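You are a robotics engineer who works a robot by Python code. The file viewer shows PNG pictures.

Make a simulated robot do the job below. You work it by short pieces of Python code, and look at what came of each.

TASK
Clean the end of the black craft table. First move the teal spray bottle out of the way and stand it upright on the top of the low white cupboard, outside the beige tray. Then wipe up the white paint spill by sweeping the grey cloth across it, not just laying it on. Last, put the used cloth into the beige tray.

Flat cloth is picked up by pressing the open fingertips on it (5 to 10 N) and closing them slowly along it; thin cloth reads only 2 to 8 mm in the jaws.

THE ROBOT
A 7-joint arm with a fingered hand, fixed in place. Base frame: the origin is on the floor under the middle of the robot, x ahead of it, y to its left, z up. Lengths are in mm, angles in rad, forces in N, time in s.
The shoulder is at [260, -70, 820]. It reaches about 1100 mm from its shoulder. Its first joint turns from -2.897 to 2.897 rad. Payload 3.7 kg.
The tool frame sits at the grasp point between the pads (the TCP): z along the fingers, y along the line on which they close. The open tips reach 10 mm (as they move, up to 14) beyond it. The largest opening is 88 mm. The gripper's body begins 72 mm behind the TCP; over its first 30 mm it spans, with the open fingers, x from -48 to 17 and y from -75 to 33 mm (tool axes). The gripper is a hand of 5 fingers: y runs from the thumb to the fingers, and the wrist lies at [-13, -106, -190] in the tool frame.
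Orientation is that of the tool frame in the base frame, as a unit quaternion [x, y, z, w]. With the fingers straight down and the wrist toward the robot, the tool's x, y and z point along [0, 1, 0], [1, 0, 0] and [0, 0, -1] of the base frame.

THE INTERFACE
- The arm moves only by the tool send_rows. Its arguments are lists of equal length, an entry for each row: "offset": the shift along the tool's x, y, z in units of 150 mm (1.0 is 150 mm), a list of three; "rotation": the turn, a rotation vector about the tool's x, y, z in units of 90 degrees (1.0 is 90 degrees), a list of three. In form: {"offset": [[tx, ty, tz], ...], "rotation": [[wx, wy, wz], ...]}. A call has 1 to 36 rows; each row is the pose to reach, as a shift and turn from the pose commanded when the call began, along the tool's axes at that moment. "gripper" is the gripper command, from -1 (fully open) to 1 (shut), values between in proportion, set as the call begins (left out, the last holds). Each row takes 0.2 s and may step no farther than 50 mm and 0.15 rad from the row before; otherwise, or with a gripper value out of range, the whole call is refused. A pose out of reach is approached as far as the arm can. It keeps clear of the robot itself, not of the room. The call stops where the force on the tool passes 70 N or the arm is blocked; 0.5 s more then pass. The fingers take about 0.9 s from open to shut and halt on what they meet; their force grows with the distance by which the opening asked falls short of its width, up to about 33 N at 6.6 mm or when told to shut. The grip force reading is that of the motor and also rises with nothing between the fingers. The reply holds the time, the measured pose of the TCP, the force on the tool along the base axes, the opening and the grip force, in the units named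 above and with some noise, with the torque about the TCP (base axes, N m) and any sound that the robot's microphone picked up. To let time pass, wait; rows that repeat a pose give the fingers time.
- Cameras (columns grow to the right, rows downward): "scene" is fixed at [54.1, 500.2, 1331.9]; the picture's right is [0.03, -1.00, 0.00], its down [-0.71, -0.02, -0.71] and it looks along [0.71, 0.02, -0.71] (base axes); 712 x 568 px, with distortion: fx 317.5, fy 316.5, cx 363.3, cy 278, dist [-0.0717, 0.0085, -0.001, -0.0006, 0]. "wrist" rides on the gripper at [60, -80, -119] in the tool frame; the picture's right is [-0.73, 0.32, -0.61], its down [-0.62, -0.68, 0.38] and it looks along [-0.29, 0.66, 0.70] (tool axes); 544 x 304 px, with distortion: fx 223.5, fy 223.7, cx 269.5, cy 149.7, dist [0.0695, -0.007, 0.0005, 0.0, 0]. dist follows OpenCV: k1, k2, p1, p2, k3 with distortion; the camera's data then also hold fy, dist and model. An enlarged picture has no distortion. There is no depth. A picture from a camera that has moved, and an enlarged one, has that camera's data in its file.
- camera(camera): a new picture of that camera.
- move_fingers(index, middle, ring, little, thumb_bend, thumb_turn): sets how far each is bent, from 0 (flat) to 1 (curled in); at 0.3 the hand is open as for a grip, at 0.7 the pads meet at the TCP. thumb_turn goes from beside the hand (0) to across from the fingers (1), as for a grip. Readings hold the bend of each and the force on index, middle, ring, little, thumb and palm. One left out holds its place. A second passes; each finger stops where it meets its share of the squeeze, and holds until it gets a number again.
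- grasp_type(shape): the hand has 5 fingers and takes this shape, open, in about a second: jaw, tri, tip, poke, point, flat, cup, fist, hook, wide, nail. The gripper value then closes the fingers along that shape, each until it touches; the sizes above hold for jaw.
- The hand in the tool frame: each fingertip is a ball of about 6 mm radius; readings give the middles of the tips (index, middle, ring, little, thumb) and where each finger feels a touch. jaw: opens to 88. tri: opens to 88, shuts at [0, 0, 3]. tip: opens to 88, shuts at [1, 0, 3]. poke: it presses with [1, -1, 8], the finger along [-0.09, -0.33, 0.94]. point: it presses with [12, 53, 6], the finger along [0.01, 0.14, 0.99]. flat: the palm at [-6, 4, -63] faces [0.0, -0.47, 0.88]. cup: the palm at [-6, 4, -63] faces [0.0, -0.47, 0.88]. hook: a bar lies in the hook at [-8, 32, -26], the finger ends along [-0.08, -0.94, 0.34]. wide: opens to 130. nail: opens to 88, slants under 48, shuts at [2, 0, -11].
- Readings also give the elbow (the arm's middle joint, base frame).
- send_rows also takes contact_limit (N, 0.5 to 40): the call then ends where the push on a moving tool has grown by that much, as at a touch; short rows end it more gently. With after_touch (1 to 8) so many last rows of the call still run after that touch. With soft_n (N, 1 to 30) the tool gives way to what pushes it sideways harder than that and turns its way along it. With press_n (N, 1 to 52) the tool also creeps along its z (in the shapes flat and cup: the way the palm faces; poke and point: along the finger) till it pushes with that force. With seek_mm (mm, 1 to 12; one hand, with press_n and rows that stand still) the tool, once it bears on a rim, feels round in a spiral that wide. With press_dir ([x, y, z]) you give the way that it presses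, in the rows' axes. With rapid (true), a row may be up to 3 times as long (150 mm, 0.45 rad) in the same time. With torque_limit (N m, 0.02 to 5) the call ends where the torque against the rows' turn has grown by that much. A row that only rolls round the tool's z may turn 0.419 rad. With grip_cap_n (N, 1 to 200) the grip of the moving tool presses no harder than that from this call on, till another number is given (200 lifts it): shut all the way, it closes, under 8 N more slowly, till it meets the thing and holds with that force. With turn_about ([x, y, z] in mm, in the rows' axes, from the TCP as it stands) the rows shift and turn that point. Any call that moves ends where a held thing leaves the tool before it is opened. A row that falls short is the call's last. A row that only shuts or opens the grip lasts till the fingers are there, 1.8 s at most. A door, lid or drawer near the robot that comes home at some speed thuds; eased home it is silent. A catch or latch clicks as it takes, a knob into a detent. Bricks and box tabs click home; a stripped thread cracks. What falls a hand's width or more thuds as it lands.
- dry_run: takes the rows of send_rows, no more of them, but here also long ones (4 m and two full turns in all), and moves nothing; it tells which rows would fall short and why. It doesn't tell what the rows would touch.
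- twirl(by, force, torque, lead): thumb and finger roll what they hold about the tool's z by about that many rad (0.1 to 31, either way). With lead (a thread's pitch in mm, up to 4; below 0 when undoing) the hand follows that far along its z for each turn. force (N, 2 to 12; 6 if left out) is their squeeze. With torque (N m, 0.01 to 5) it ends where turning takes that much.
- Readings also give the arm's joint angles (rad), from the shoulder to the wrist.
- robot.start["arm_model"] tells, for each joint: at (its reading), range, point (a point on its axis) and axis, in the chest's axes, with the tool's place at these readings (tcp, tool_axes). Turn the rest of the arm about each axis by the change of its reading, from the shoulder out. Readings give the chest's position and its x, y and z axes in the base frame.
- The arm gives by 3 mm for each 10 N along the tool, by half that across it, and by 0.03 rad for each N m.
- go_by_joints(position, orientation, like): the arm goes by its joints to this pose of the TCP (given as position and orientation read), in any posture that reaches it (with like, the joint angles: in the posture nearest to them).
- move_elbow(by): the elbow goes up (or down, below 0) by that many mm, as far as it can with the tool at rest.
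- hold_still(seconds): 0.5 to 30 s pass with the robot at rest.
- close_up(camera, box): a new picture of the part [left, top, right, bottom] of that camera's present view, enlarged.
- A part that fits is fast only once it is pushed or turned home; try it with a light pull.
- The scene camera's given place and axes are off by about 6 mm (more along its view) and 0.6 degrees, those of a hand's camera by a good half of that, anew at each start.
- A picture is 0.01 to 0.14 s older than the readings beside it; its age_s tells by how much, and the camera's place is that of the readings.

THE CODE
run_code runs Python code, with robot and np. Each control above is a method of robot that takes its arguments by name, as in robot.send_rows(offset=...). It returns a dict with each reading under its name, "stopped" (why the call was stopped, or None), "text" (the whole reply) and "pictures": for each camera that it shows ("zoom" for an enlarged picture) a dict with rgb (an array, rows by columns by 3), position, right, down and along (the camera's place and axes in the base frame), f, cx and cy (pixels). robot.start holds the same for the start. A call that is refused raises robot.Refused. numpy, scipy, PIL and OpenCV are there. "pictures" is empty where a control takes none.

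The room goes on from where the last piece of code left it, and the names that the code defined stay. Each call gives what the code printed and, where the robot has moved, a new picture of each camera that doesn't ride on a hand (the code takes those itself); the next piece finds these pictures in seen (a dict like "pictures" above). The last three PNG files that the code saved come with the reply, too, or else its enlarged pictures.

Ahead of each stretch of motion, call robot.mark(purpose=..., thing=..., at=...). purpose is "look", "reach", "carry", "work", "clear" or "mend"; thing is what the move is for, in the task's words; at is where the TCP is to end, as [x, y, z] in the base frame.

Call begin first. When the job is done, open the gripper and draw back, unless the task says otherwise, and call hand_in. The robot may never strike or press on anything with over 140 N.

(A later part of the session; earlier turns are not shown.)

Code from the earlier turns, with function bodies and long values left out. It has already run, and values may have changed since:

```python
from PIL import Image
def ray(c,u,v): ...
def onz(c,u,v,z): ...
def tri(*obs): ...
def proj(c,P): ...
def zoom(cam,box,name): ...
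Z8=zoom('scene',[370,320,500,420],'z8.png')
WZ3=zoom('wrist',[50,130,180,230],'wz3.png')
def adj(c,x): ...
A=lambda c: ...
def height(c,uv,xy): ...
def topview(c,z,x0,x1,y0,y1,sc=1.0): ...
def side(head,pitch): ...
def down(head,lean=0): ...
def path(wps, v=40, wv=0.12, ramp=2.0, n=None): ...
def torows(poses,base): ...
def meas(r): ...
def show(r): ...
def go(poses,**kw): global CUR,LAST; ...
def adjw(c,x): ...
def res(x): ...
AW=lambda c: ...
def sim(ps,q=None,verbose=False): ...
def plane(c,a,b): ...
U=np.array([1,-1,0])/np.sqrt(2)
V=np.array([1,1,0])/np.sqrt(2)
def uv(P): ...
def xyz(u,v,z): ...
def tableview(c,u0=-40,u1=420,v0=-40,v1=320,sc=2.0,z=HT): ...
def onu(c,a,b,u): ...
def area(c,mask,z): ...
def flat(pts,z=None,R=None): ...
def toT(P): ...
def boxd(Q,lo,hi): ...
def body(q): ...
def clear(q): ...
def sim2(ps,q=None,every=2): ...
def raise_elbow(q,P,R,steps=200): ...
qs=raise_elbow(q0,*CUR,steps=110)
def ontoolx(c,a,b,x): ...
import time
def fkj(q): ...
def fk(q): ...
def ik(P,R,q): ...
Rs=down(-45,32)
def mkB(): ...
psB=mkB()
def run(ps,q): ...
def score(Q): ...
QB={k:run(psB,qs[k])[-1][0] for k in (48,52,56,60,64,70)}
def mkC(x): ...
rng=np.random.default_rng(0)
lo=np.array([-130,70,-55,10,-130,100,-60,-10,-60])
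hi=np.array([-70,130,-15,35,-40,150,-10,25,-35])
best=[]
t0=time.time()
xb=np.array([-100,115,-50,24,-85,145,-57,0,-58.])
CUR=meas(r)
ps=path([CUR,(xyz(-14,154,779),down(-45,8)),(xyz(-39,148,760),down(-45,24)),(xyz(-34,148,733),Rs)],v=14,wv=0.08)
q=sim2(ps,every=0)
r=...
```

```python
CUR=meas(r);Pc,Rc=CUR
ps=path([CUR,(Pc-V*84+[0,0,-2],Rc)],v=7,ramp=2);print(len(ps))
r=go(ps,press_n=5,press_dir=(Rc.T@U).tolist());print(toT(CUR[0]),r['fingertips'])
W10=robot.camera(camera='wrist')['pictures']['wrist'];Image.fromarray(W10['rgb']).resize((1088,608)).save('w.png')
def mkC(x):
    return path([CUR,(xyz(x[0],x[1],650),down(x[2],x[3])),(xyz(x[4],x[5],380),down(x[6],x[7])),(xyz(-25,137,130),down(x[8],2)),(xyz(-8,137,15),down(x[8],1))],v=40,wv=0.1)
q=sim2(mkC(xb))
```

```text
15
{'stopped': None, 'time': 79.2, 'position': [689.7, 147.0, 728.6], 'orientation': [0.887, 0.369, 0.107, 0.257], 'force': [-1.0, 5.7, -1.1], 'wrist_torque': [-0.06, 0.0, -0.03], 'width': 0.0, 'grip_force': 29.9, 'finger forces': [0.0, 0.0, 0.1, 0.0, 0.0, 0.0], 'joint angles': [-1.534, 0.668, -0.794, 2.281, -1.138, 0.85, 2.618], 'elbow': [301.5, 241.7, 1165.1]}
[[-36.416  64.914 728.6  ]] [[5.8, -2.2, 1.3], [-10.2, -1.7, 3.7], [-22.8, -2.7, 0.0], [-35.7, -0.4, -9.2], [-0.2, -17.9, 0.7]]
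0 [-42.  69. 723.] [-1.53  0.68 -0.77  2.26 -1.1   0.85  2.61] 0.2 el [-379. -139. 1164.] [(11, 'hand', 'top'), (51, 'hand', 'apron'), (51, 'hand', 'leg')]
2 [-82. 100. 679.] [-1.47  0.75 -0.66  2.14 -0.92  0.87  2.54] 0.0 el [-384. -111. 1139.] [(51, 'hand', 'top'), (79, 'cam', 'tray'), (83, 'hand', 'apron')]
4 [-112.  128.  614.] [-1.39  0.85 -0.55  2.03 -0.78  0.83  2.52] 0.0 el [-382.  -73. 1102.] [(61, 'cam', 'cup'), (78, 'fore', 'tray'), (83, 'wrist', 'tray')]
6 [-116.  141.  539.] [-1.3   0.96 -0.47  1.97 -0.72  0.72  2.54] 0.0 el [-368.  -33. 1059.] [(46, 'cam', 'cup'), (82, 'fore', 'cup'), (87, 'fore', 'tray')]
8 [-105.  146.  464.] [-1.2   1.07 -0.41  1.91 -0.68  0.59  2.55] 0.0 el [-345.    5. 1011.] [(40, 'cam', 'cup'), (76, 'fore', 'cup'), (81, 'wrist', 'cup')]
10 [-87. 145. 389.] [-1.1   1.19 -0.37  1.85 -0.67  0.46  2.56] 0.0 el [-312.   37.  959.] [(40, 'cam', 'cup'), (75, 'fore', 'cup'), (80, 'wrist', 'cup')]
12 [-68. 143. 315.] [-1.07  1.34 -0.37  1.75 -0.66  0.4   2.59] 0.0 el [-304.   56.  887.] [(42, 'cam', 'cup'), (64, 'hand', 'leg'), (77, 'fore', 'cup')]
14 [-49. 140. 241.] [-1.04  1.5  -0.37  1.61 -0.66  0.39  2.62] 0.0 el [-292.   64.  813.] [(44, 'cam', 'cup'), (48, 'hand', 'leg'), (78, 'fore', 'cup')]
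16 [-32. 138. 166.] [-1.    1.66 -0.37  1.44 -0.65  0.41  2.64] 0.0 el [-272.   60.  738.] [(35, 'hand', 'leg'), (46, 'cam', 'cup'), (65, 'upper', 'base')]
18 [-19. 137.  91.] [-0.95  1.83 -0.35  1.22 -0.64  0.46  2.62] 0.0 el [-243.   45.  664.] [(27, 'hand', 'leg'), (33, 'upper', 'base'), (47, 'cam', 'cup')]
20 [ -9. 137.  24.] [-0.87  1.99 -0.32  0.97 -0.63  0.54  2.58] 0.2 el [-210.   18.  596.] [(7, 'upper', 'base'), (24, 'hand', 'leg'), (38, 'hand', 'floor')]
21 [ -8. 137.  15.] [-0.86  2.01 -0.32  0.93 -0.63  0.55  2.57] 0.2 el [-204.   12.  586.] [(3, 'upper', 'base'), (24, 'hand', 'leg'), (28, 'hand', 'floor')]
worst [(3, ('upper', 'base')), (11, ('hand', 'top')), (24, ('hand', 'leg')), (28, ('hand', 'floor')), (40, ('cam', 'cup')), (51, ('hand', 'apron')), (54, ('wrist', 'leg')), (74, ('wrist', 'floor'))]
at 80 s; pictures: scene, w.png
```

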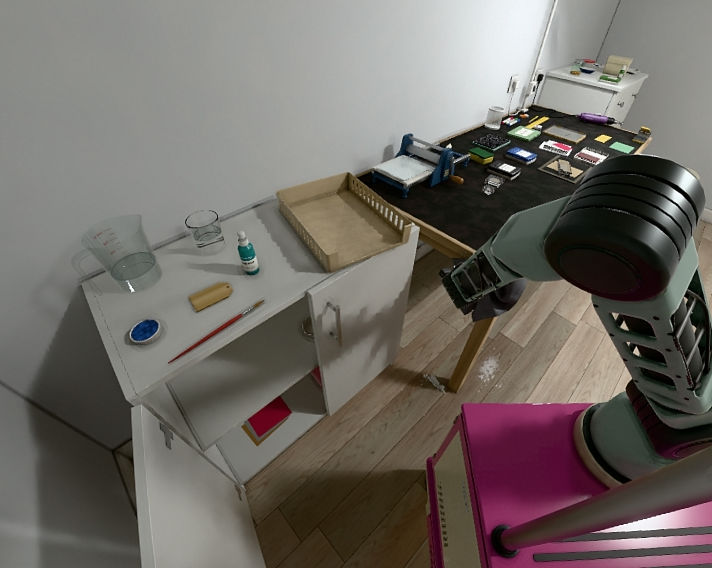

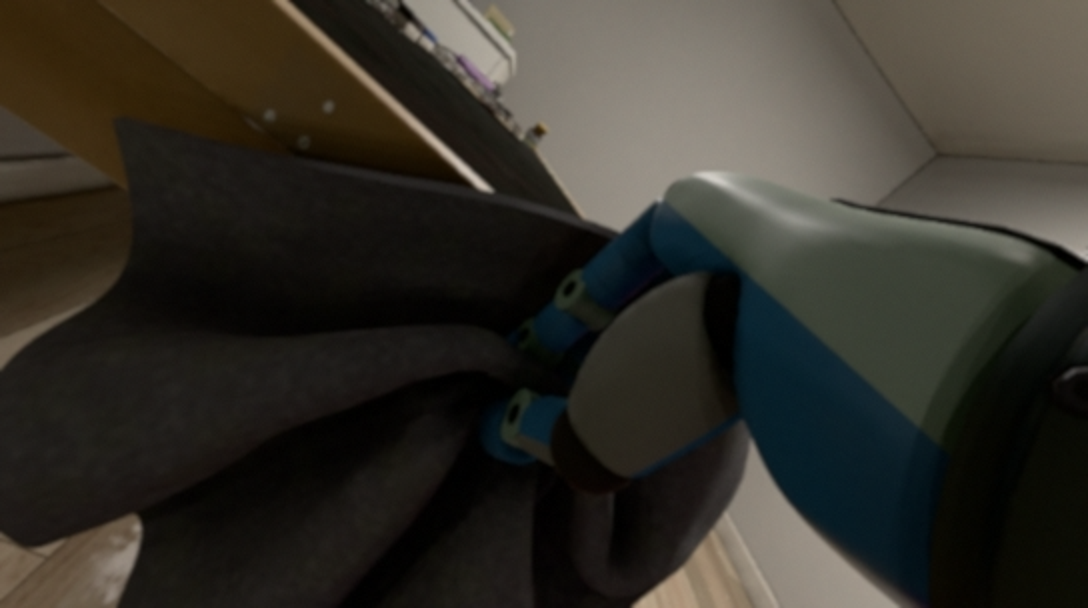

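```python
full=mkC(xb)
ps=path([CUR,(xyz(-100,113,650),down(-50,24)),(xyz(-85,140,380),down(-57,0)),(xyz(-42,135,205),down(-58,1))],v=36,wv=0.1,ramp=2.5)
q=sim2(ps,every=0);print(len(ps),q.round(2),fk(q)[2][3].round())
robot.mark(purpose='mend',thing='white paint on the floor',at=xyz(-10,130,12).tolist())
r=go(ps);print(toT(np.array(r['elbow'])),r['fingertips'])
W11=robot.camera(camera='wrist')['pictures']['wrist'];Image.fromarray(W11['rgb']).resize((1088,608)).save('w.png')
Z31=zoom('scene',[440,210,560,306],'z31.png')
Z32=zoom('scene',[380,310,500,406],'z32.png')
```

```text
worst [(10, ('hand', 'top')), (39, ('hand', 'leg')), (45, ('cam', 'cup')), (50, ('hand', 'apron')), (75, ('wrist', 'top')), (78, ('cam', 'tray')), (79, ('wrist', 'leg')), (80, ('fore', 'cup'))]
19 [-1.03  1.58 -0.37  1.55 -0.65  0.38  2.64] [514. 321. 778.]
{'stopped': None, 'time': 84.5, 'position': [734.8, 200.6, 204.8], 'orientation': [0.961, 0.277, 0.001, 0.007], 'force': [0.3, -0.6, -0.9], 'wrist_torque': [-0.04, -0.05, 0.02], 'width': 0.0, 'grip_force': 29.4, 'finger forces': [0.0, 0.1, 0.1, 0.0, 0.1, 0.0], 'joint angles': [-1.028, 1.574, -0.37, 1.555, -0.656, 0.375, 2.639], 'elbow': [515.0, 321.5, 781.9]}
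[[-283.338   64.773  781.9  ]] [[5.0, -2.9, 0.7], [-10.0, -1.8, 3.0], [-22.8, -2.7, 0.0], [-35.7, -0.4, -9.2], [-1.1, -19.1, 0.3]]
at 85 s; pictures: scene, w.png, z31.png, z32.png
```

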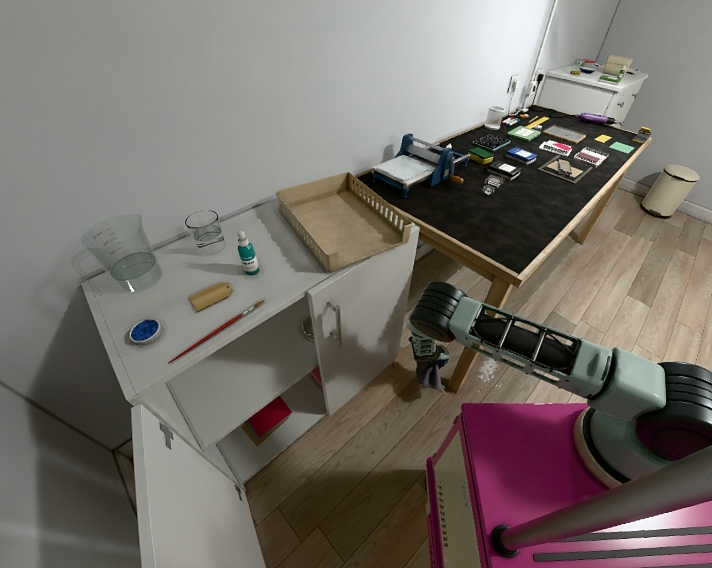

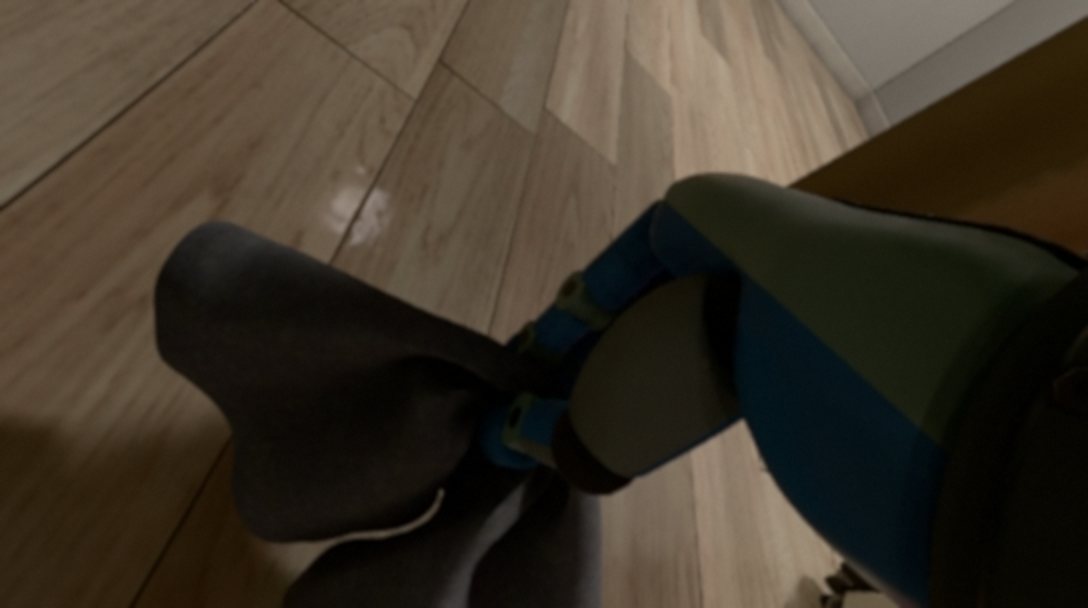

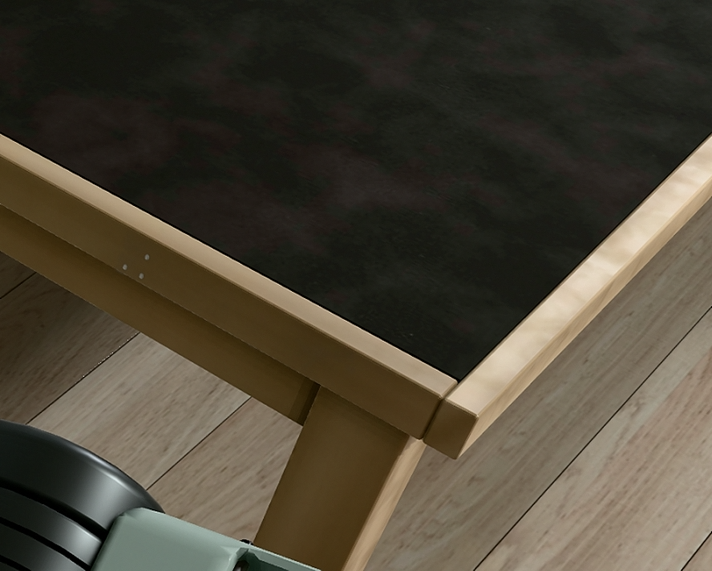

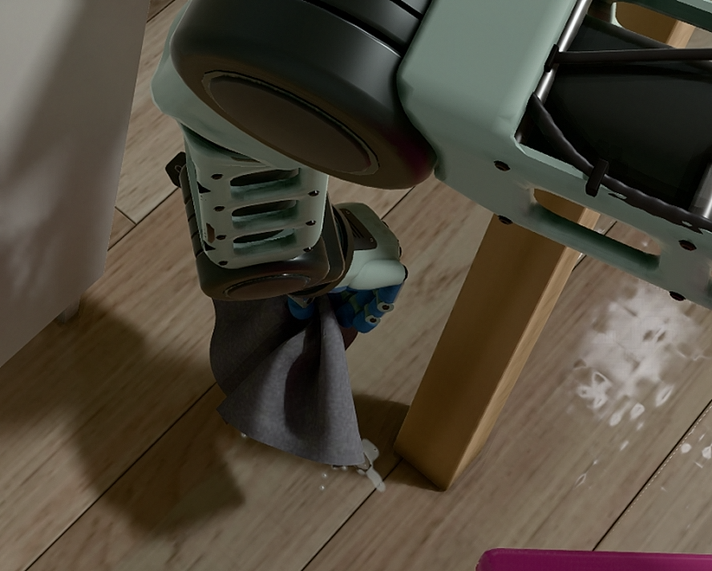

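```python
P11,R11=meas(r)
for a,b in [((483,78),(413,97)),((535,32),(443,62)),((660,115),(535,133))]:
    print(uv(onz(A(Z8),*a,0)),uv(onz(AW(W11),b[0]/2,b[1]/2,0)))
print([proj(A(Z32),P11+R11@np.array(t)).round() for t in r['fingertips']])
print('leg from first wrist view',[uv(onz(AW(WZ3),*a,0)) for a in[(248,231),(252,264),(293,258)]])
n=plane(AW(W11),(790/2,187/2),(1088/2,3/2));o=AW(W11)['position'];print(n,uv(o),[ (p_,(xyz(*p_,200)-o)@n) for p_ in[(18,59),(64,59)]])
Rf=down(-58,1)
psD=path([meas(r),(xyz(-10,133,100),Rf),(xyz(4,130,30),Rf),(xyz(4,130,10),Rf)],v=14,ramp=2)
q=sim2(psD,every=3)
psE=path([(xyz(4,130,10),Rf)]+flat([(-12,112),(-30,85),(-36,62),(-42,100),(-36,160),(0,165),(6,135)],10,Rf),v=12)
q=sim2(psE,q,every=3)
print(robot.dry_run(**torows((psD[::2]+psE)[:36],meas(r)))['text'])
```

```text
[312.587 192.485] [310.168 197.887]
[397.655 189.11 ] [393.672 188.553]
[400.894  52.925] [400.486  56.645]
[array([306., 290.]), array([320., 308.]), array([332., 320.]), array([349., 327.]), array([294., 307.])]
leg from first wrist view [array([17.206, 58.257]), array([17.755, 11.823]), array([66.202,  8.965])]
[-0.995 -0.084  0.056] [-104.458  204.54 ] [((18, 59), np.float64(25.731905024629636)), ((64, 59), np.float64(-3.887583602391448))]
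0 [-41. 135. 202.] [-1.02  1.58 -0.37  1.54 -0.66  0.38  2.64] 0.0 el [-282.   64.  775.] [(38, 'hand', 'leg'), (49, 'cam', 'cup'), (78, 'wrist', 'leg')]
3 [-30. 135. 166.] [-1.    1.66 -0.36  1.45 -0.65  0.39  2.64] 0.2 el [-269.   61.  740.] [(30, 'hand', 'leg'), (49, 'cam', 'cup'), (67, 'upper', 'base')]
6 [-18. 134. 128.] [-0.96  1.74 -0.36  1.35 -0.65  0.41  2.63] 0.2 el [-253.   56.  702.] [(23, 'hand', 'leg'), (50, 'cam', 'cup'), (51, 'upper', 'base')]
9 [ -7. 132.  89.] [-0.93  1.83 -0.36  1.23 -0.65  0.43  2.62] 0.3 el [-235.   46.  664.] [(19, 'hand', 'leg'), (35, 'upper', 'base'), (50, 'wrist', 'leg')]
12 [  2. 131.  50.] [-0.89  1.92 -0.35  1.1  -0.65  0.47  2.61] 0.0 el [-215.   31.  624.] [(17, 'hand', 'leg'), (19, 'upper', 'base'), (43, 'wrist', 'leg')]
15 [  4. 130.  13.] [-0.85  2.01 -0.33  0.95 -0.64  0.53  2.58] 0.3 el [-199.   12.  585.] [(3, 'upper', 'base'), (16, 'hand', 'leg'), (27, 'hand', 'floor')]
16 [  4. 130.  10.] [-0.84  2.02 -0.33  0.93 -0.64  0.53  2.58] 0.0 el [-197.   10.  581.] [(2, 'upper', 'base'), (16, 'hand', 'leg'), (23, 'hand', 'floor')]
worst [(2, ('upper', 'base')), (16, ('hand', 'leg')), (23, ('hand', 'floor')), (41, ('wrist', 'leg')), (49, ('cam', 'cup')), (69, ('wrist', 'floor')), (83, ('fore', 'cup')), (88, ('wrist', 'cup'))]
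0 [  2. 128.  10.] [-0.85  2.02 -0.33  0.94 -0.64  0.53  2.58] 0.0 el [-199.   10.  582.] [(2, 'upper', 'base'), (14, 'hand', 'leg'), (23, 'hand', 'floor')]
3 [-19. 104.  10.] [-0.92  2.01 -0.34  1.04 -0.64  0.48  2.66] 0.0 el [-227.   12.  588.] [(-1, 'upper', 'base'), (4, 'hand', 'leg'), (23, 'hand', 'floor')]
6 [-33.  73.  10.] [-0.99  2.   -0.36  1.14 -0.63  0.4   2.73] 0.0 el [-256.    9.  591.] [(-10, 'upper', 'base'), (11, 'hand', 'leg'), (23, 'hand', 'floor')]
9 [-40.  84.  10.] [-0.98  2.   -0.34  1.11 -0.63  0.44  2.72] 0.0 el [-254.   10.  591.] [(-9, 'upper', 'base'), (23, 'hand', 'floor'), (23, 'hand', 'leg')]
12 [-45. 118.  10.] [-0.94  2.01 -0.31  1.   -0.63  0.53  2.65] 0.0 el [-236.   11.  588.] [(-4, 'upper', 'base'), (23, 'hand', 'floor'), (33, 'hand', 'leg')]
15 [-43. 152.  10.] [-0.89  2.03 -0.28  0.85 -0.62  0.63  2.56] 0.0 el [-216.    7.  577.] [(-3, 'upper', 'base'), (23, 'hand', 'floor'), (32, 'cam', 'cup')]
18 [-14. 168.  10.] [-0.82  2.05 -0.28  0.76 -0.62  0.66  2.5 ] 0.2 el [-188.    2.  568.] [(-3, 'upper', 'base'), (16, 'cam', 'cup'), (23, 'hand', 'floor')]
21 [  6. 147.  10.] [-0.82  2.04 -0.31  0.86 -0.64  0.58  2.53] 0.0 el [-186.    7.  576.] [(1, 'upper', 'base'), (23, 'hand', 'floor'), (33, 'hand', 'leg')]
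23 [  6. 135.  10.] [-0.83  2.03 -0.32  0.91 -0.64  0.55  2.56] 0.0 el [-192.    9.  580.] [(2, 'upper', 'base'), (21, 'hand', 'leg'), (23, 'hand', 'floor')]
worst [(-12, ('upper', 'base')), (2, ('hand', 'leg')), (16, ('cam', 'cup')), (23, ('hand', 'floor')), (40, ('wrist', 'leg')), (50, ('fore', 'cup')), (54, ('elbow', 'base')), (55, ('wrist', 'cup'))]
every row is in reach
fingertips at the last pose, as now bent (base frame): [[773.0, 171.0, 9.0], [761.0, 162.0, 7.0], [750.0, 155.0, 10.0], [740.0, 146.0, 20.0], [759.0, 181.0, 9.0]]
at 85 s; pictures: scene
```

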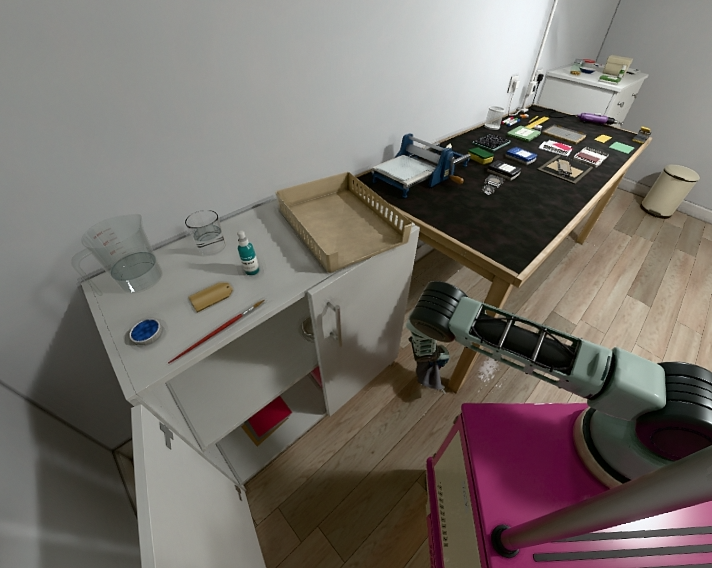

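```python
CUR=meas(r)
psD=path([CUR,(xyz(-14,134,110),Rf),(xyz(0,133,32),Rf)],v=14,ramp=2);print(len(psD))
r=go(psD);print(toT(np.array(r['position'])),toT(np.array(r['elbow'])),r['fingertips'])
W12=robot.camera(camera='wrist')['pictures']['wrist'];Image.fromarray(W12['rgb']).resize((1088,608)).save('w.png')
Z33=zoom('scene',[385,330,495,418],'z33.png')
```

```text
15
{'stopped': None, 'time': 88.9, 'position': [765.3, 168.4, 33.8], 'orientation': [0.961, 0.276, 0.003, 0.01], 'force': [-0.1, -0.8, 0.3], 'wrist_torque': [-0.04, -0.01, 0.03], 'width': 0.0, 'grip_force': 30.3, 'finger forces': [0.0, 0.0, 0.0, 0.1, 0.1, 0.0], 'joint angles': [-0.871, 1.958, -0.337, 1.03, -0.651, 0.501, 2.602], 'elbow': [537.9, 240.5, 607.3]}
[[  1.909 133.504  33.8  ]] [[-209.87   23.69  607.3 ]] [[4.4, -3.6, 1.0], [-10.0, -1.8, 3.0], [-22.8, -2.7, 0.0], [-35.7, -0.4, -9.2], [-1.1, -19.1, 0.3]]
at 90 s; pictures: scene, w.png, z33.png
```

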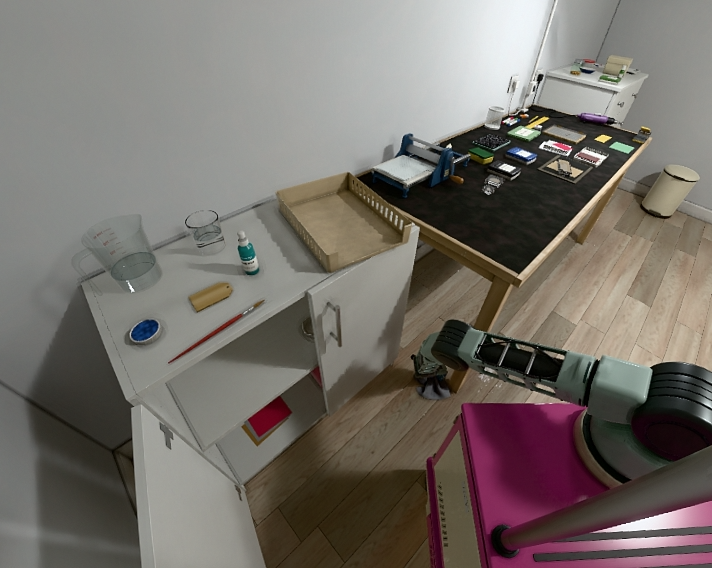

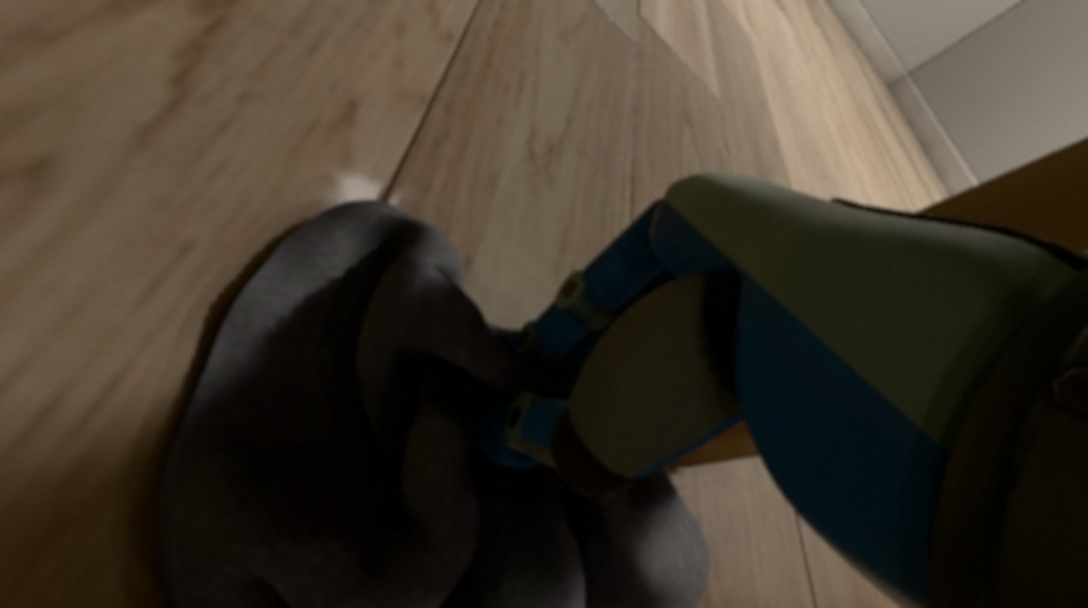

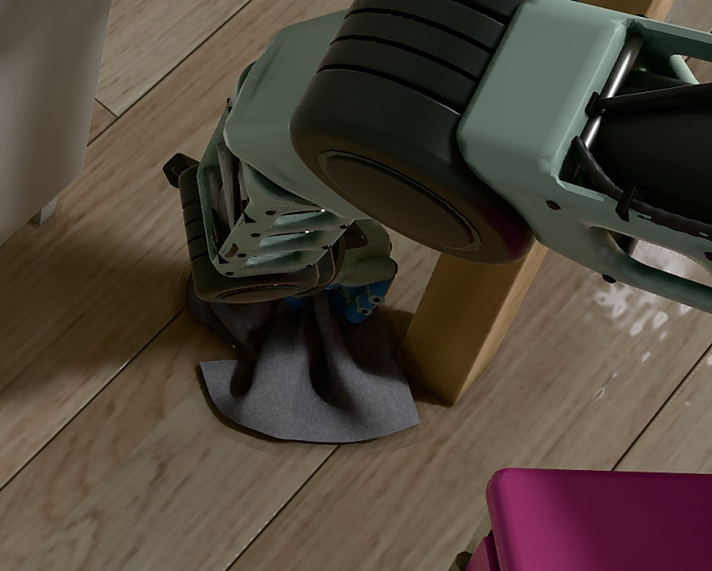

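```python
CUR=meas(r);Pc,Rc=CUR
ps=[(Pc+[0,0,-d],Rc) for d in (2,4,4,4,4)]
z_=Pc[2]-4
ps+=path([(Pc+[0,0,-4],Rc)]+flat([(-10,121),(-27,104),(-35,80),(-39,66)],z_,Rc),v=6,ramp=1.5);print(len(ps))
r=go(ps,press_n=5);print(toT(np.array(r['position'])),toT(np.array(r['elbow'])),r['fingertips'])
W13=robot.camera(camera='wrist')['pictures']['wrist'];Image.fromarray(W13['rgb']).resize((1088,608)).save('w.png')
Z34=zoom('scene',[385,330,495,418],'z34.png')
```

```text
21
{'stopped': None, 'time': 96.3, 'position': [690.0, 149.9, 19.3], 'orientation': [0.961, 0.276, 0.005, 0.009], 'force': [2.2, 1.4, 5.4], 'wrist_torque': [0.04, 0.04, -0.01], 'width': 0.0, 'grip_force': 30.0, 'finger forces': [0.0, 0.0, 0.0, 0.1, 0.1, 0.1], 'joint angles': [-1.033, 1.979, -0.377, 1.208, -0.609, 0.365, 2.752], 'elbow': [486.9, 276.4, 599.5]}
[[-38.255  67.177  19.3  ]] [[-271.317   13.013  599.5  ]] [[4.4, -3.6, 1.0], [-10.0, -1.8, 3.0], [-22.8, -2.7, 0.0], [-35.7, -0.4, -9.2], [-1.1, -19.1, 0.3]]
at 98 s; pictures: scene, w.png, z34.png
```

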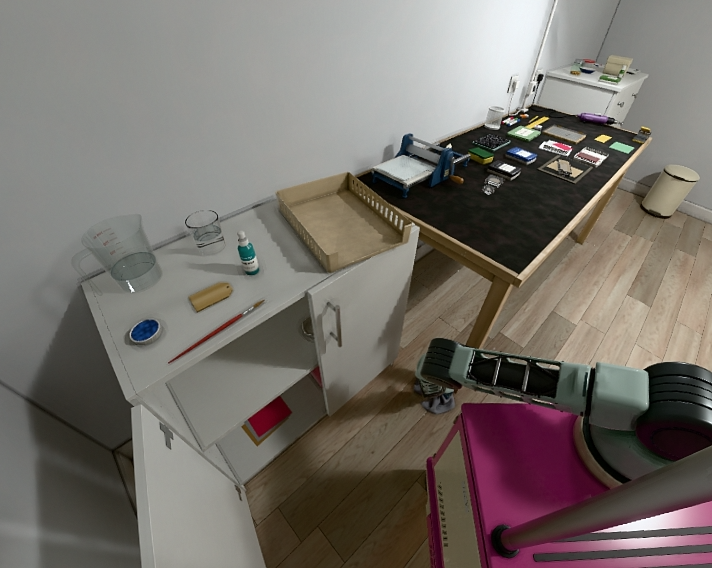

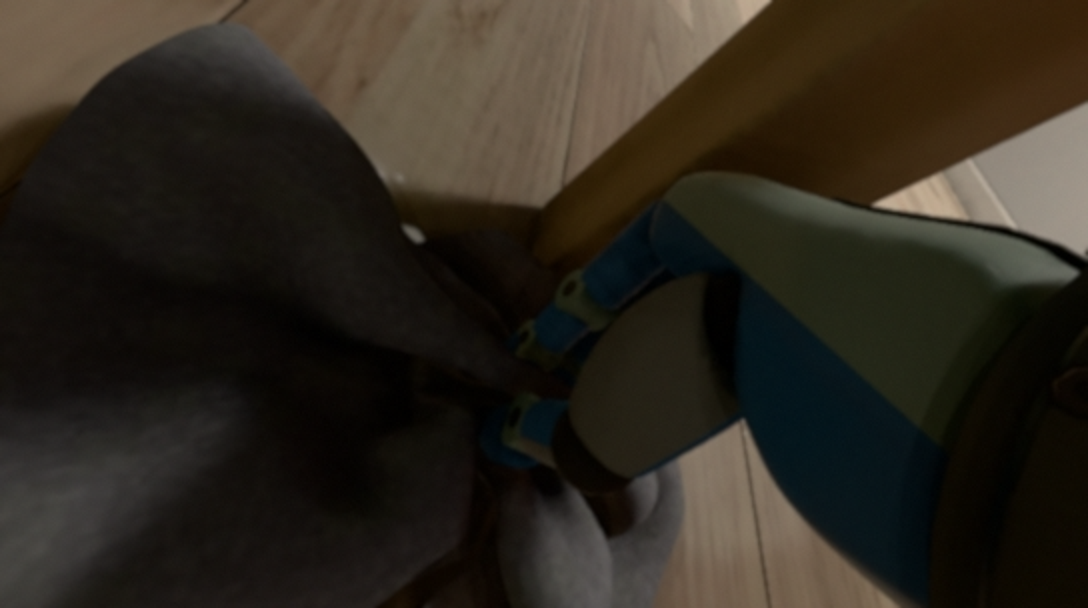

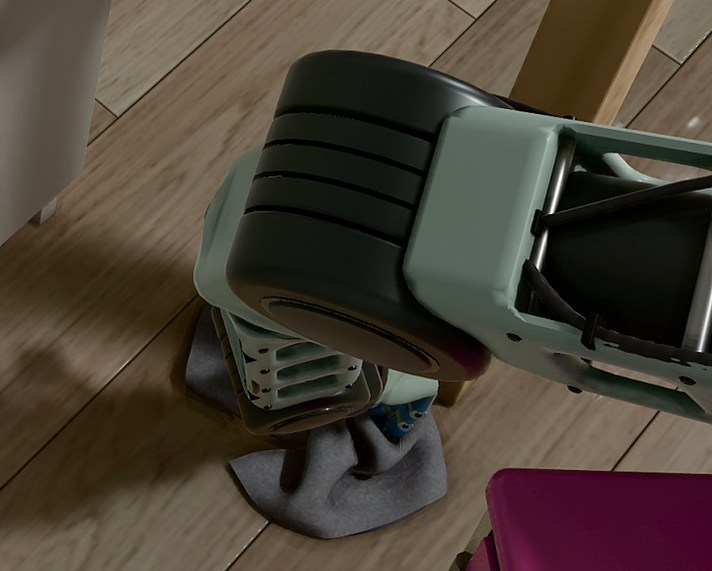

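```python
print([uv(onz(AW(W13),a/2,b/2,1)).round() for a,b in[(413,233),(398,178),(540,258)]])
Pc,Rc=CUR
ps=path([CUR]+flat([(-37,90),(-22,112),(2,130),(12,150),(-8,160),(-40,150),(-75,130),(-100,118)]),v=8,ramp=1.5);print(len(ps))
q=sim2(ps,every=0);print(q.round(2),toT(fk(q)[2][3]))
print(robot.dry_run(**torows(ps,CUR))['text'])
```

```text
[array([  5., 111.]), array([ 24., 123.]), array([29., 57.])]
31
worst [(-11, ('upper', 'base')), (8, ('hand', 'leg')), (24, ('cam', 'cup')), (33, ('hand', 'floor')), (42, ('wrist', 'leg')), (47, ('elbow', 'base')), (59, ('fore', 'cup')), (64, ('wrist', 'cup'))]
[-1.04  1.98 -0.29  1.04 -0.59  0.55  2.69] [[-277.326   10.193  599.45 ]]
every row is in reach
fingertips at the last pose, as now bent (base frame): [[683.0, 234.0, 16.0], [671.0, 225.0, 14.0], [660.0, 219.0, 17.0], [650.0, 210.0, 27.0], [669.0, 244.0, 16.0]]
at 103 s; pictures: scene
```

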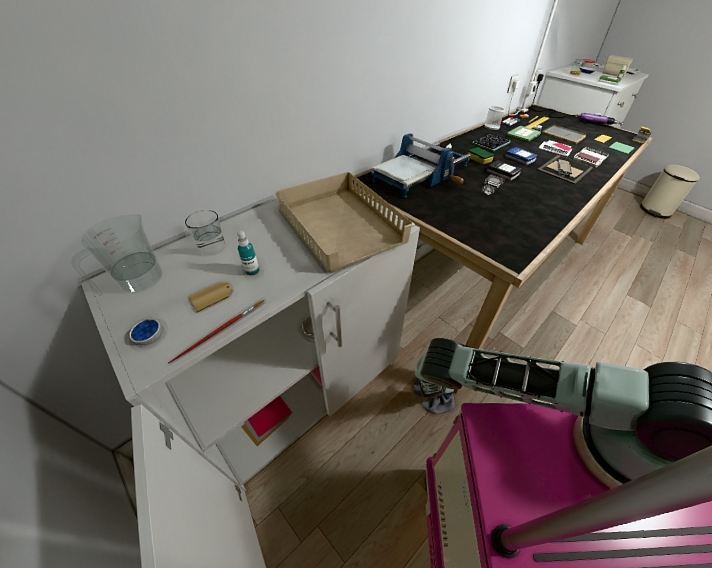

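```python
ps=path([CUR]+flat([(-36,90),(-20,113),(6,129),(14,148),(-8,158),(-40,150),(-75,132),(-100,120)]),v=7.5,ramp=1.5);print(len(ps))
r=go(ps,press_n=5);print(toT(np.array(r['position'])),toT(np.array(r['elbow'])),r['fingertips'])
W14=robot.camera(camera='wrist')['pictures']['wrist'];Image.fromarray(W14['rgb']).resize((1088,608)).save('w.png')
Z35=zoom('scene',[385,340,485,420],'z35.png')
```

```text
33
{'stopped': None, 'time': 114.2, 'position': [683.9, 230.9, 13.5], 'orientation': [0.961, 0.276, 0.005, 0.008], 'force': [3.0, -1.0, 4.9], 'wrist_torque': [0.02, 0.03, 0.01], 'width': 0.0, 'grip_force': 29.8, 'finger forces': [0.0, 0.1, 0.0, 0.1, 0.0, 0.0], 'joint angles': [-1.044, 1.995, -0.309, 1.014, -0.536, 0.555, 2.651], 'elbow': [478.1, 277.2, 593.4]}
[[-99.844 120.139  13.5  ]] [[-278.105    7.356  593.4  ]] [[4.5, -2.0, 0.8], [-10.0, -1.8, 3.0], [-22.8, -2.7, 0.0], [-35.7, -0.4, -9.2], [-2.5, -18.6, 1.4]]
at 114 s; pictures: scene, w.png, z35.png
```

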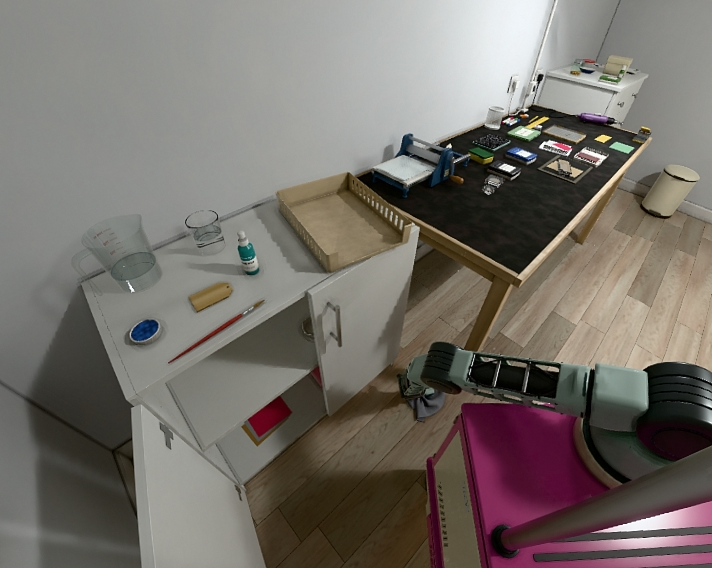

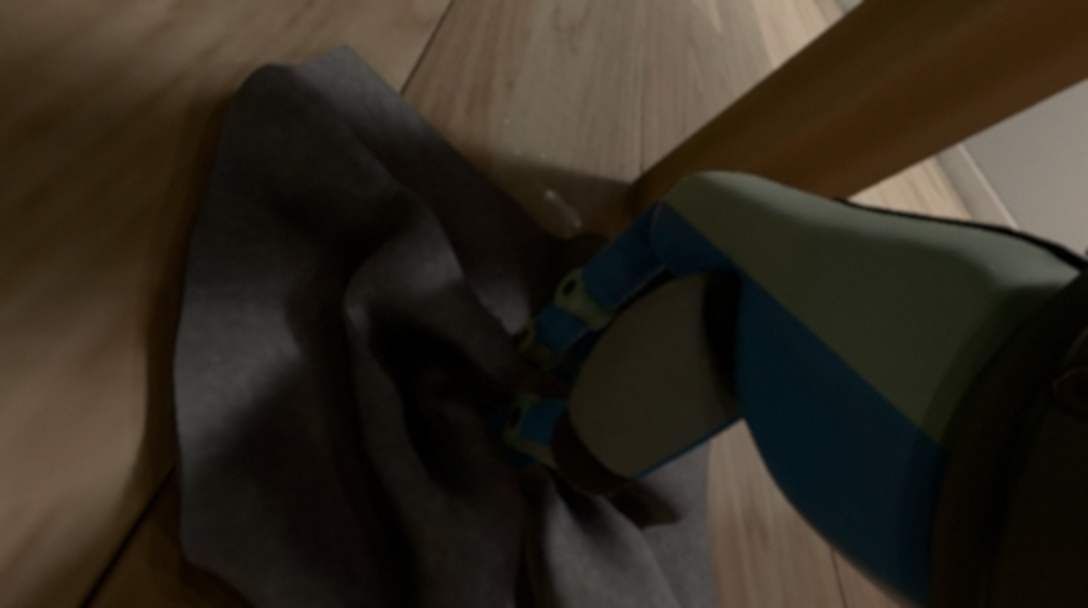

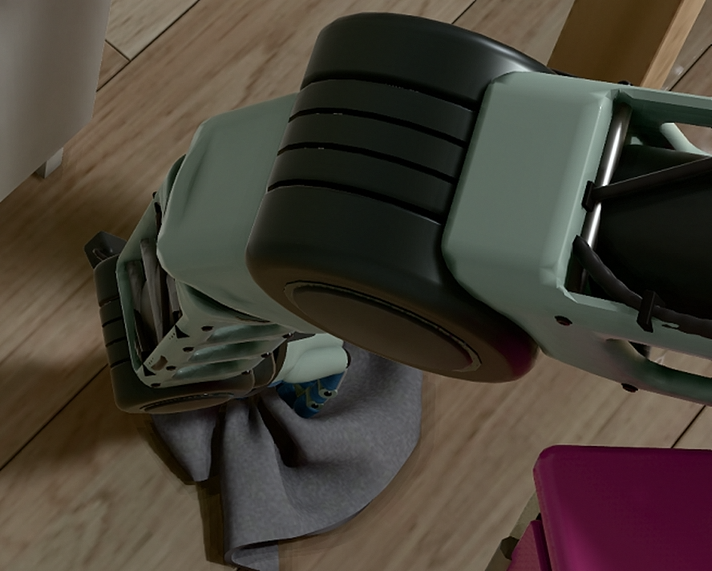

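```python
WZ9=zoom('wrist',[230,55,350,130],'wz9.png')
im=np.clip(WZ9['rgb'].astype(float)*2.2,0,255).astype('u1');Image.fromarray(im).resize((1088,614)).save('wz9.png')
print([uv(onz(AW(W14),a/2,b/2,1)).round() for a,b in[(550,195),(577,220),(518,152),(507,121),(630,195)]])
```

```text
[array([  2., 116.]), array([-2., 99.]), array([ 14., 138.]), array([ 28., 147.]), array([46., 64.])]
at 114 s; pictures: wz9.png
```

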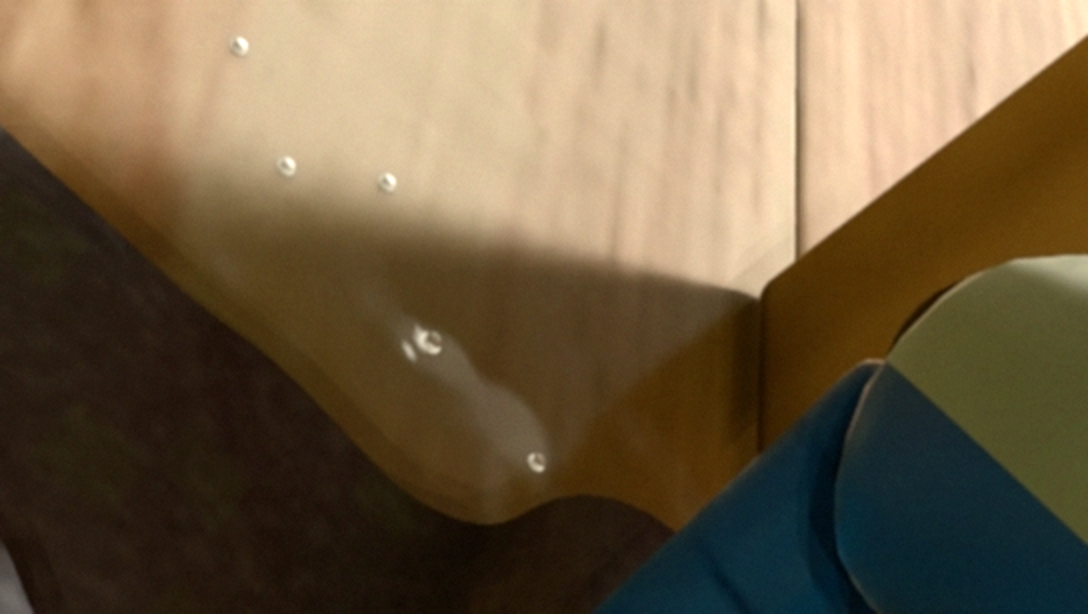

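```python
psF=path([CUR]+flat([(-60,88),(-37,82),(-22,108),(2,122),(22,136),(34,152)]),v=7.5,ramp=1.5);print(len(psF))
qF=sim2(psF,every=6)
print(robot.dry_run(**torows(psF,CUR))['text'])
```

```text
26
0 [-98. 118.  14.] [-1.04  2.   -0.31  1.01 -0.54  0.55  2.65] 0.0 el [-279.    6.  592.] [(-16, 'upper', 'base'), (27, 'hand', 'floor'), (43, 'elbow', 'base')]
6 [-65.  91.  14.] [-1.04  1.99 -0.35  1.11 -0.55  0.45  2.69] 0.1 el [-275.    7.  593.] [(-14, 'upper', 'base'), (27, 'hand', 'floor'), (46, 'elbow', 'base')]
12 [-29.  93.  14.] [-0.98  2.   -0.38  1.1  -0.56  0.43  2.66] 0.2 el [-251.   10.  591.] [(-8, 'upper', 'base'), (14, 'hand', 'leg'), (27, 'hand', 'floor')]
18 [  1. 121.  14.] [-0.89  2.01 -0.37  0.98 -0.58  0.49  2.58] 0.1 el [-214.   11.  585.] [(1, 'upper', 'base'), (7, 'hand', 'leg'), (27, 'hand', 'floor')]
24 [ 33. 150.  14.] [-0.79  2.04 -0.36  0.84 -0.58  0.56  2.48] 0.2 el [-175.    6.  574.] [(3, 'upper', 'base'), (27, 'hand', 'floor'), (36, 'hand', 'leg')]
25 [ 34. 152.  14.] [-0.79  2.04 -0.36  0.83 -0.58  0.57  2.47] 0.0 el [-172.    5.  573.] [(3, 'upper', 'base'), (27, 'hand', 'floor'), (38, 'hand', 'leg')]
worst [(-16, ('upper', 'base')), (5, ('hand', 'leg')), (27, ('hand', 'floor')), (33, ('wrist', 'leg')), (43, ('elbow', 'base')), (48, ('cam', 'cup')), (67, ('fore', 'cup')), (70, ('fore', 'base'))]
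every row is in reach
fingertips at the last pose, as now bent (base frame): [[802.0, 163.0, 9.0], [790.0, 154.0, 7.0], [779.0, 147.0, 10.0], [769.0, 139.0, 20.0], [787.0, 173.0, 9.0]]
at 114 s; pictures: scene
```

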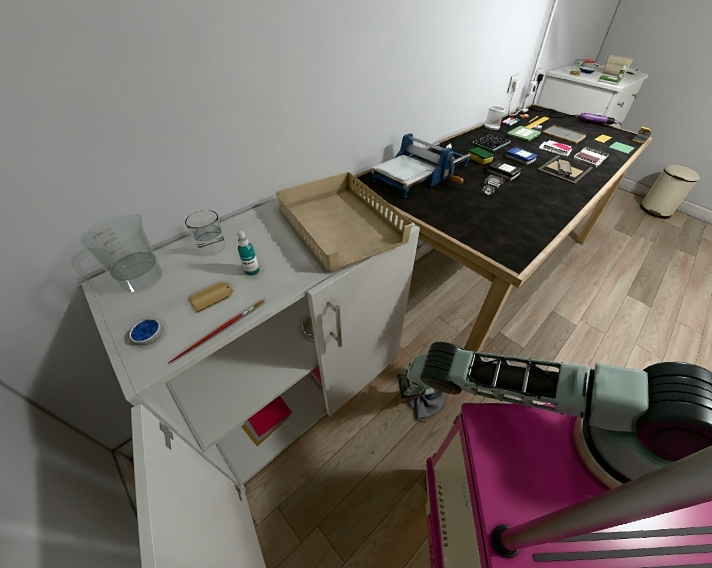

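```python
psF=path([CUR]+flat([(-60,89),(-37,84),(-22,110),(2,124),(24,136),(34,152),(15,156),(-12,142)]),v=7.5,ramp=1.5);print(len(psF))
r=go(psF,press_n=6);print(toT(np.array(r['position'])),toT(np.array(r['elbow'])),r['fingertips'])
W15=robot.camera(camera='wrist')['pictures']['wrist'];Image.fromarray(np.clip(W15['rgb']*1.6,0,255).astype('u1')).resize((1088,608)).save('w.png')
```

```text
33
{'stopped': None, 'time': 121.1, 'position': [762.0, 185.8, 12.9], 'orientation': [0.961, 0.275, 0.005, 0.009], 'force': [2.1, -0.5, 5.6], 'wrist_torque': [0.03, 0.03, 0.02], 'width': 0.0, 'grip_force': 29.7, 'finger forces': [0.0, 0.1, 0.0, 0.0, 0.0, 0.0], 'joint angles': [-0.895, 2.026, -0.372, 0.913, -0.515, 0.545, 2.517], 'elbow': [522.1, 234.8, 582.1]}
[[-12.728 143.474  12.9  ]] [[-217.011    8.487  582.1  ]] [[4.5, -2.0, 0.8], [-10.0, -1.8, 3.0], [-22.8, -2.7, 0.0], [-35.7, -0.4, -9.2], [-2.5, -18.6, 1.4]]
at 122 s; pictures: scene, w.png
```

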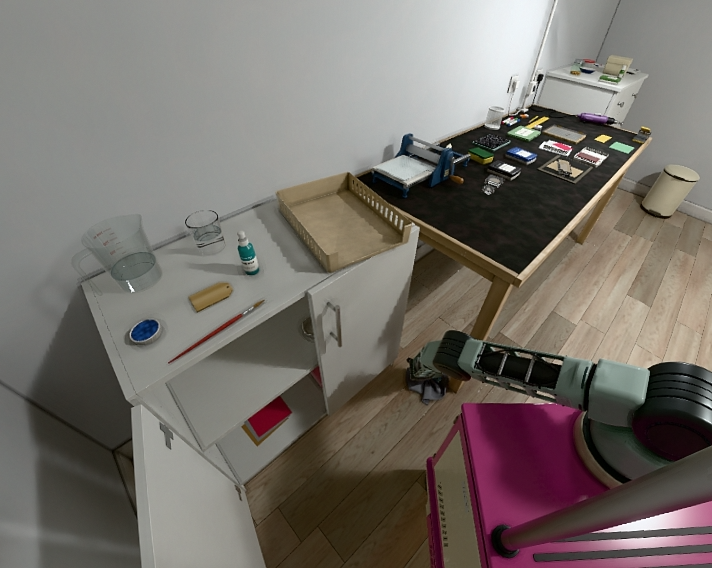

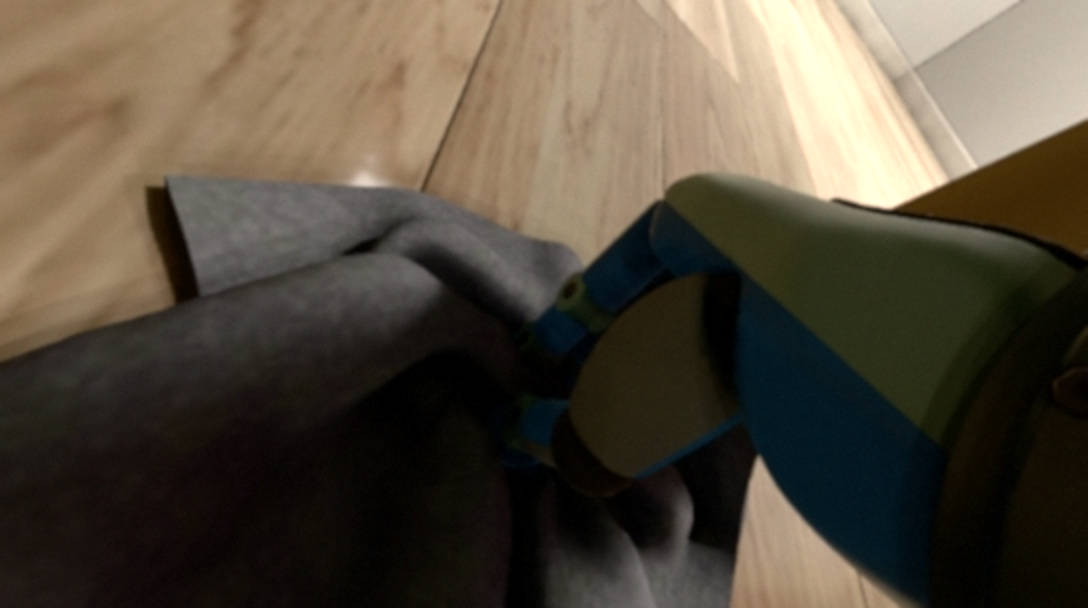

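```python
Pc,Rc=CUR
ps1=path([CUR,(xyz(-22,142,130),Rf),(xyz(-38,140,280),Rf),(xyz(-52,140,450),down(-52,0))],v=36,ramp=2.5);print(len(ps1))
q1=sim2(ps1,every=3)
T=np.array([815,575,1045.])
ps2=path([ps1[-1],(xyz(-88,145,660),down(-30,0)),(xyz(-75,155,770),down(-22,0)),(xyz(-40,165,860),down(-12,0)),(xyz(-70,240,1020),down(8,5)),(T,down(25,12))],v=36,ramp=2.5);print(len(ps2))
q2=sim2(ps2,q1,every=2)
ps3=path([ps2[-1],(np.array([815,575,850.]),down(25,0))],v=30);q3=sim2(ps3,q2,every=2)
```

```text
15
0 [-13. 143.  20.] [-0.9   2.01 -0.37  0.93 -0.51  0.54  2.52] 0.1 el [-218.   11.  586.] [(0, 'upper', 'base'), (31, 'hand', 'leg'), (33, 'hand', 'floor')]
3 [-20. 142. 110.] [-0.98  1.79 -0.39  1.27 -0.53  0.42  2.54] 0.0 el [-257.   48.  679.] [(32, 'hand', 'leg'), (38, 'upper', 'base'), (41, 'cam', 'cup')]
6 [-31. 141. 214.] [-1.04  1.57 -0.41  1.55 -0.54  0.36  2.53] 0.3 el [-288.   63.  780.] [(36, 'hand', 'leg'), (43, 'cam', 'cup'), (74, 'wrist', 'leg')]
9 [-42. 140. 318.] [-1.08  1.36 -0.44  1.76 -0.57  0.34  2.49] 0.3 el [-306.   56.  880.] [(41, 'hand', 'leg'), (46, 'cam', 'cup'), (81, 'fore', 'cup')]
12 [-50. 140. 422.] [-1.12  1.14 -0.47  1.92 -0.63  0.35  2.41] 0.3 el [-312.   29.  980.] [(46, 'hand', 'leg'), (51, 'cam', 'cup'), (85, 'wrist', 'leg')]
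14 [-52. 140. 450.] [-1.12  1.08 -0.48  1.95 -0.64  0.36  2.39] 0.1 el [-311.   19. 1007.] [(47, 'hand', 'leg'), (52, 'cam', 'cup'), (86, 'wrist', 'leg')]
worst [(0, ('upper', 'base')), (31, ('hand', 'leg')), (33, ('hand', 'floor')), (41, ('cam', 'cup')), (63, ('wrist', 'leg')), (75, ('fore', 'cup')), (79, ('wrist', 'floor')), (80, ('wrist', 'cup'))]
28
0 [-54. 140. 457.] [-1.13  1.07 -0.48  1.96 -0.65  0.36  2.38] 0.1 el [-313.   15. 1013.] [(49, 'hand', 'leg'), (52, 'cam', 'cup'), (87, 'wrist', 'leg')]
2 [-67. 140. 512.] [-1.18  0.95 -0.52  2.04 -0.71  0.35  2.33] 0.0 el [-322.  -15. 1062.] [(57, 'hand', 'leg'), (60, 'cam', 'cup'), (88, 'hand', 'apron')]
4 [-80. 141. 580.] [-1.22  0.79 -0.55  2.1  -0.79  0.37  2.24] 0.0 el [-319.  -60. 1122.] [(58, 'hand', 'apron'), (63, 'wrist', 'top'), (64, 'hand', 'top')]
6 [-88. 144. 650.] [-1.24  0.63 -0.55  2.14 -0.85  0.42  2.11] 0.0 el [-299. -110. 1177.] [(26, 'hand', 'top'), (56, 'cam', 'tray'), (56, 'hand', 'apron')]
8 [-86. 150. 720.] [-1.2   0.47 -0.51  2.12 -0.85  0.51  1.94] 0.0 el [-267. -161. 1219.] [(23, 'hand', 'top'), (54, 'cam', 'tray'), (67, 'hand', 'apron')]
10 [-68. 156. 788.] [-1.13  0.34 -0.47  2.08 -0.81  0.56  1.72] 0.0 el [-233. -207. 1248.] [(52, 'hand', 'top'), (71, 'cam', 'tray'), (87, 'wrist', 'tray')]
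12 [-42. 164. 852.] [-1.03  0.24 -0.42  2.02 -0.73  0.58  1.42] 0.0 el [-206. -245. 1264.] [(99, 'hand', 'tray'), (105, 'hand', 'top'), (116, 'wrist', 'tray')]
14 [-35. 182. 919.] [-0.96  0.18 -0.37  1.92 -0.64  0.62  1.16] 0.0 el [-194. -272. 1273.] [(118, 'hand', 'tray'), (157, 'wrist', 'tray'), (164, 'hand', 'cup')]
16 [-49. 211. 981.] [-0.93  0.16 -0.32  1.79 -0.54  0.66  0.94] 0.0 el [-191. -279. 1275.] [(149, 'hand', 'tray'), (183, 'upper', 'base'), (196, 'wrist', 'tray')]
18 [ -79.  251. 1030.] [-0.92  0.19 -0.27  1.64 -0.46  0.71  0.78] 0.3 el [-194. -264. 1271.] [(182, 'upper', 'base'), (184, 'hand', 'tray'), (212, 'elbow', 'mast')]
20 [-119.  302. 1055.] [-0.94  0.27 -0.23  1.48 -0.42  0.75  0.73] 0.3 el [-203. -229. 1259.] [(180, 'upper', 'base'), (207, 'hand', 'tray'), (209, 'elbow', 'mast')]
22 [-164.  356. 1060.] [-0.96  0.37 -0.19  1.32 -0.41  0.76  0.7 ] 0.3 el [-216. -186. 1239.] [(177, 'upper', 'base'), (209, 'elbow', 'mast'), (213, 'hand', 'tray')]
24 [-210.  409. 1054.] [-0.98  0.49 -0.16  1.16 -0.4   0.77  0.68] 0.3 el [-230. -139. 1212.] [(172, 'upper', 'base'), (207, 'hand', 'tray'), (216, 'elbow', 'mast')]
26 [-246.  451. 1046.] [-0.99  0.6  -0.14  1.01 -0.4   0.8   0.65] 0.0 el [-243. -100. 1182.] [(166, 'upper', 'base'), (199, 'hand', 'tray'), (216, 'upper', 'mast')]
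27 [-250.  456. 1045.] [-0.99  0.62 -0.13  0.98 -0.39  0.8   0.65] 0.1 el [-244.  -95. 1177.] [(165, 'upper', 'base'), (198, 'hand', 'tray'), (216, 'upper', 'mast')]
worst [(20, ('hand', 'top')), (49, ('hand', 'leg')), (52, ('cam', 'cup')), (53, ('cam', 'tray')), (55, ('hand', 'apron')), (60, ('wrist', 'top')), (83, ('wrist', 'tray')), (87, ('wrist', 'apron'))]
0 [-250.  456. 1038.] [-0.99  0.62 -0.13  1.   -0.39  0.79  0.65] 0.0 el [-244.  -94. 1177.] [(165, 'upper', 'base'), (191, 'hand', 'tray'), (216, 'upper', 'mast')]
2 [-250.  456.  989.] [-0.99  0.64 -0.13  1.06 -0.38  0.76  0.66] 0.1 el [-244.  -87. 1170.] [(142, 'hand', 'tray'), (164, 'upper', 'base'), (178, 'wrist', 'tray')]
4 [-250.  456.  934.] [-0.97  0.67 -0.12  1.12 -0.37  0.72  0.67] 0.1 el [-243.  -75. 1160.] [(85, 'hand', 'tray'), (126, 'wrist', 'tray'), (146, 'hand', 'cup')]
6 [-250.  456.  878.] [-0.96  0.72 -0.1   1.15 -0.35  0.69  0.67] 0.0 el [-242.  -59. 1145.] [(28, 'hand', 'tray'), (73, 'wrist', 'tray'), (89, 'hand', 'cup')]
8 [-250.  456.  850.] [-0.95  0.74 -0.09  1.16 -0.34  0.68  0.67] 0.0 el [-241.  -51. 1136.] [(0, 'hand', 'tray'), (47, 'wrist', 'tray'), (61, 'hand', 'cup')]
worst [(0, ('hand', 'tray')), (47, ('wrist', 'tray')), (61, ('hand', 'cup')), (87, ('cam', 'tray')), (108, ('wrist', 'cup')), (122, ('fore', 'tray')), (148, ('cam', 'cup')), (158, ('upper', 'base'))]
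at 122 s; pictures: none, as the robot has not moved
```

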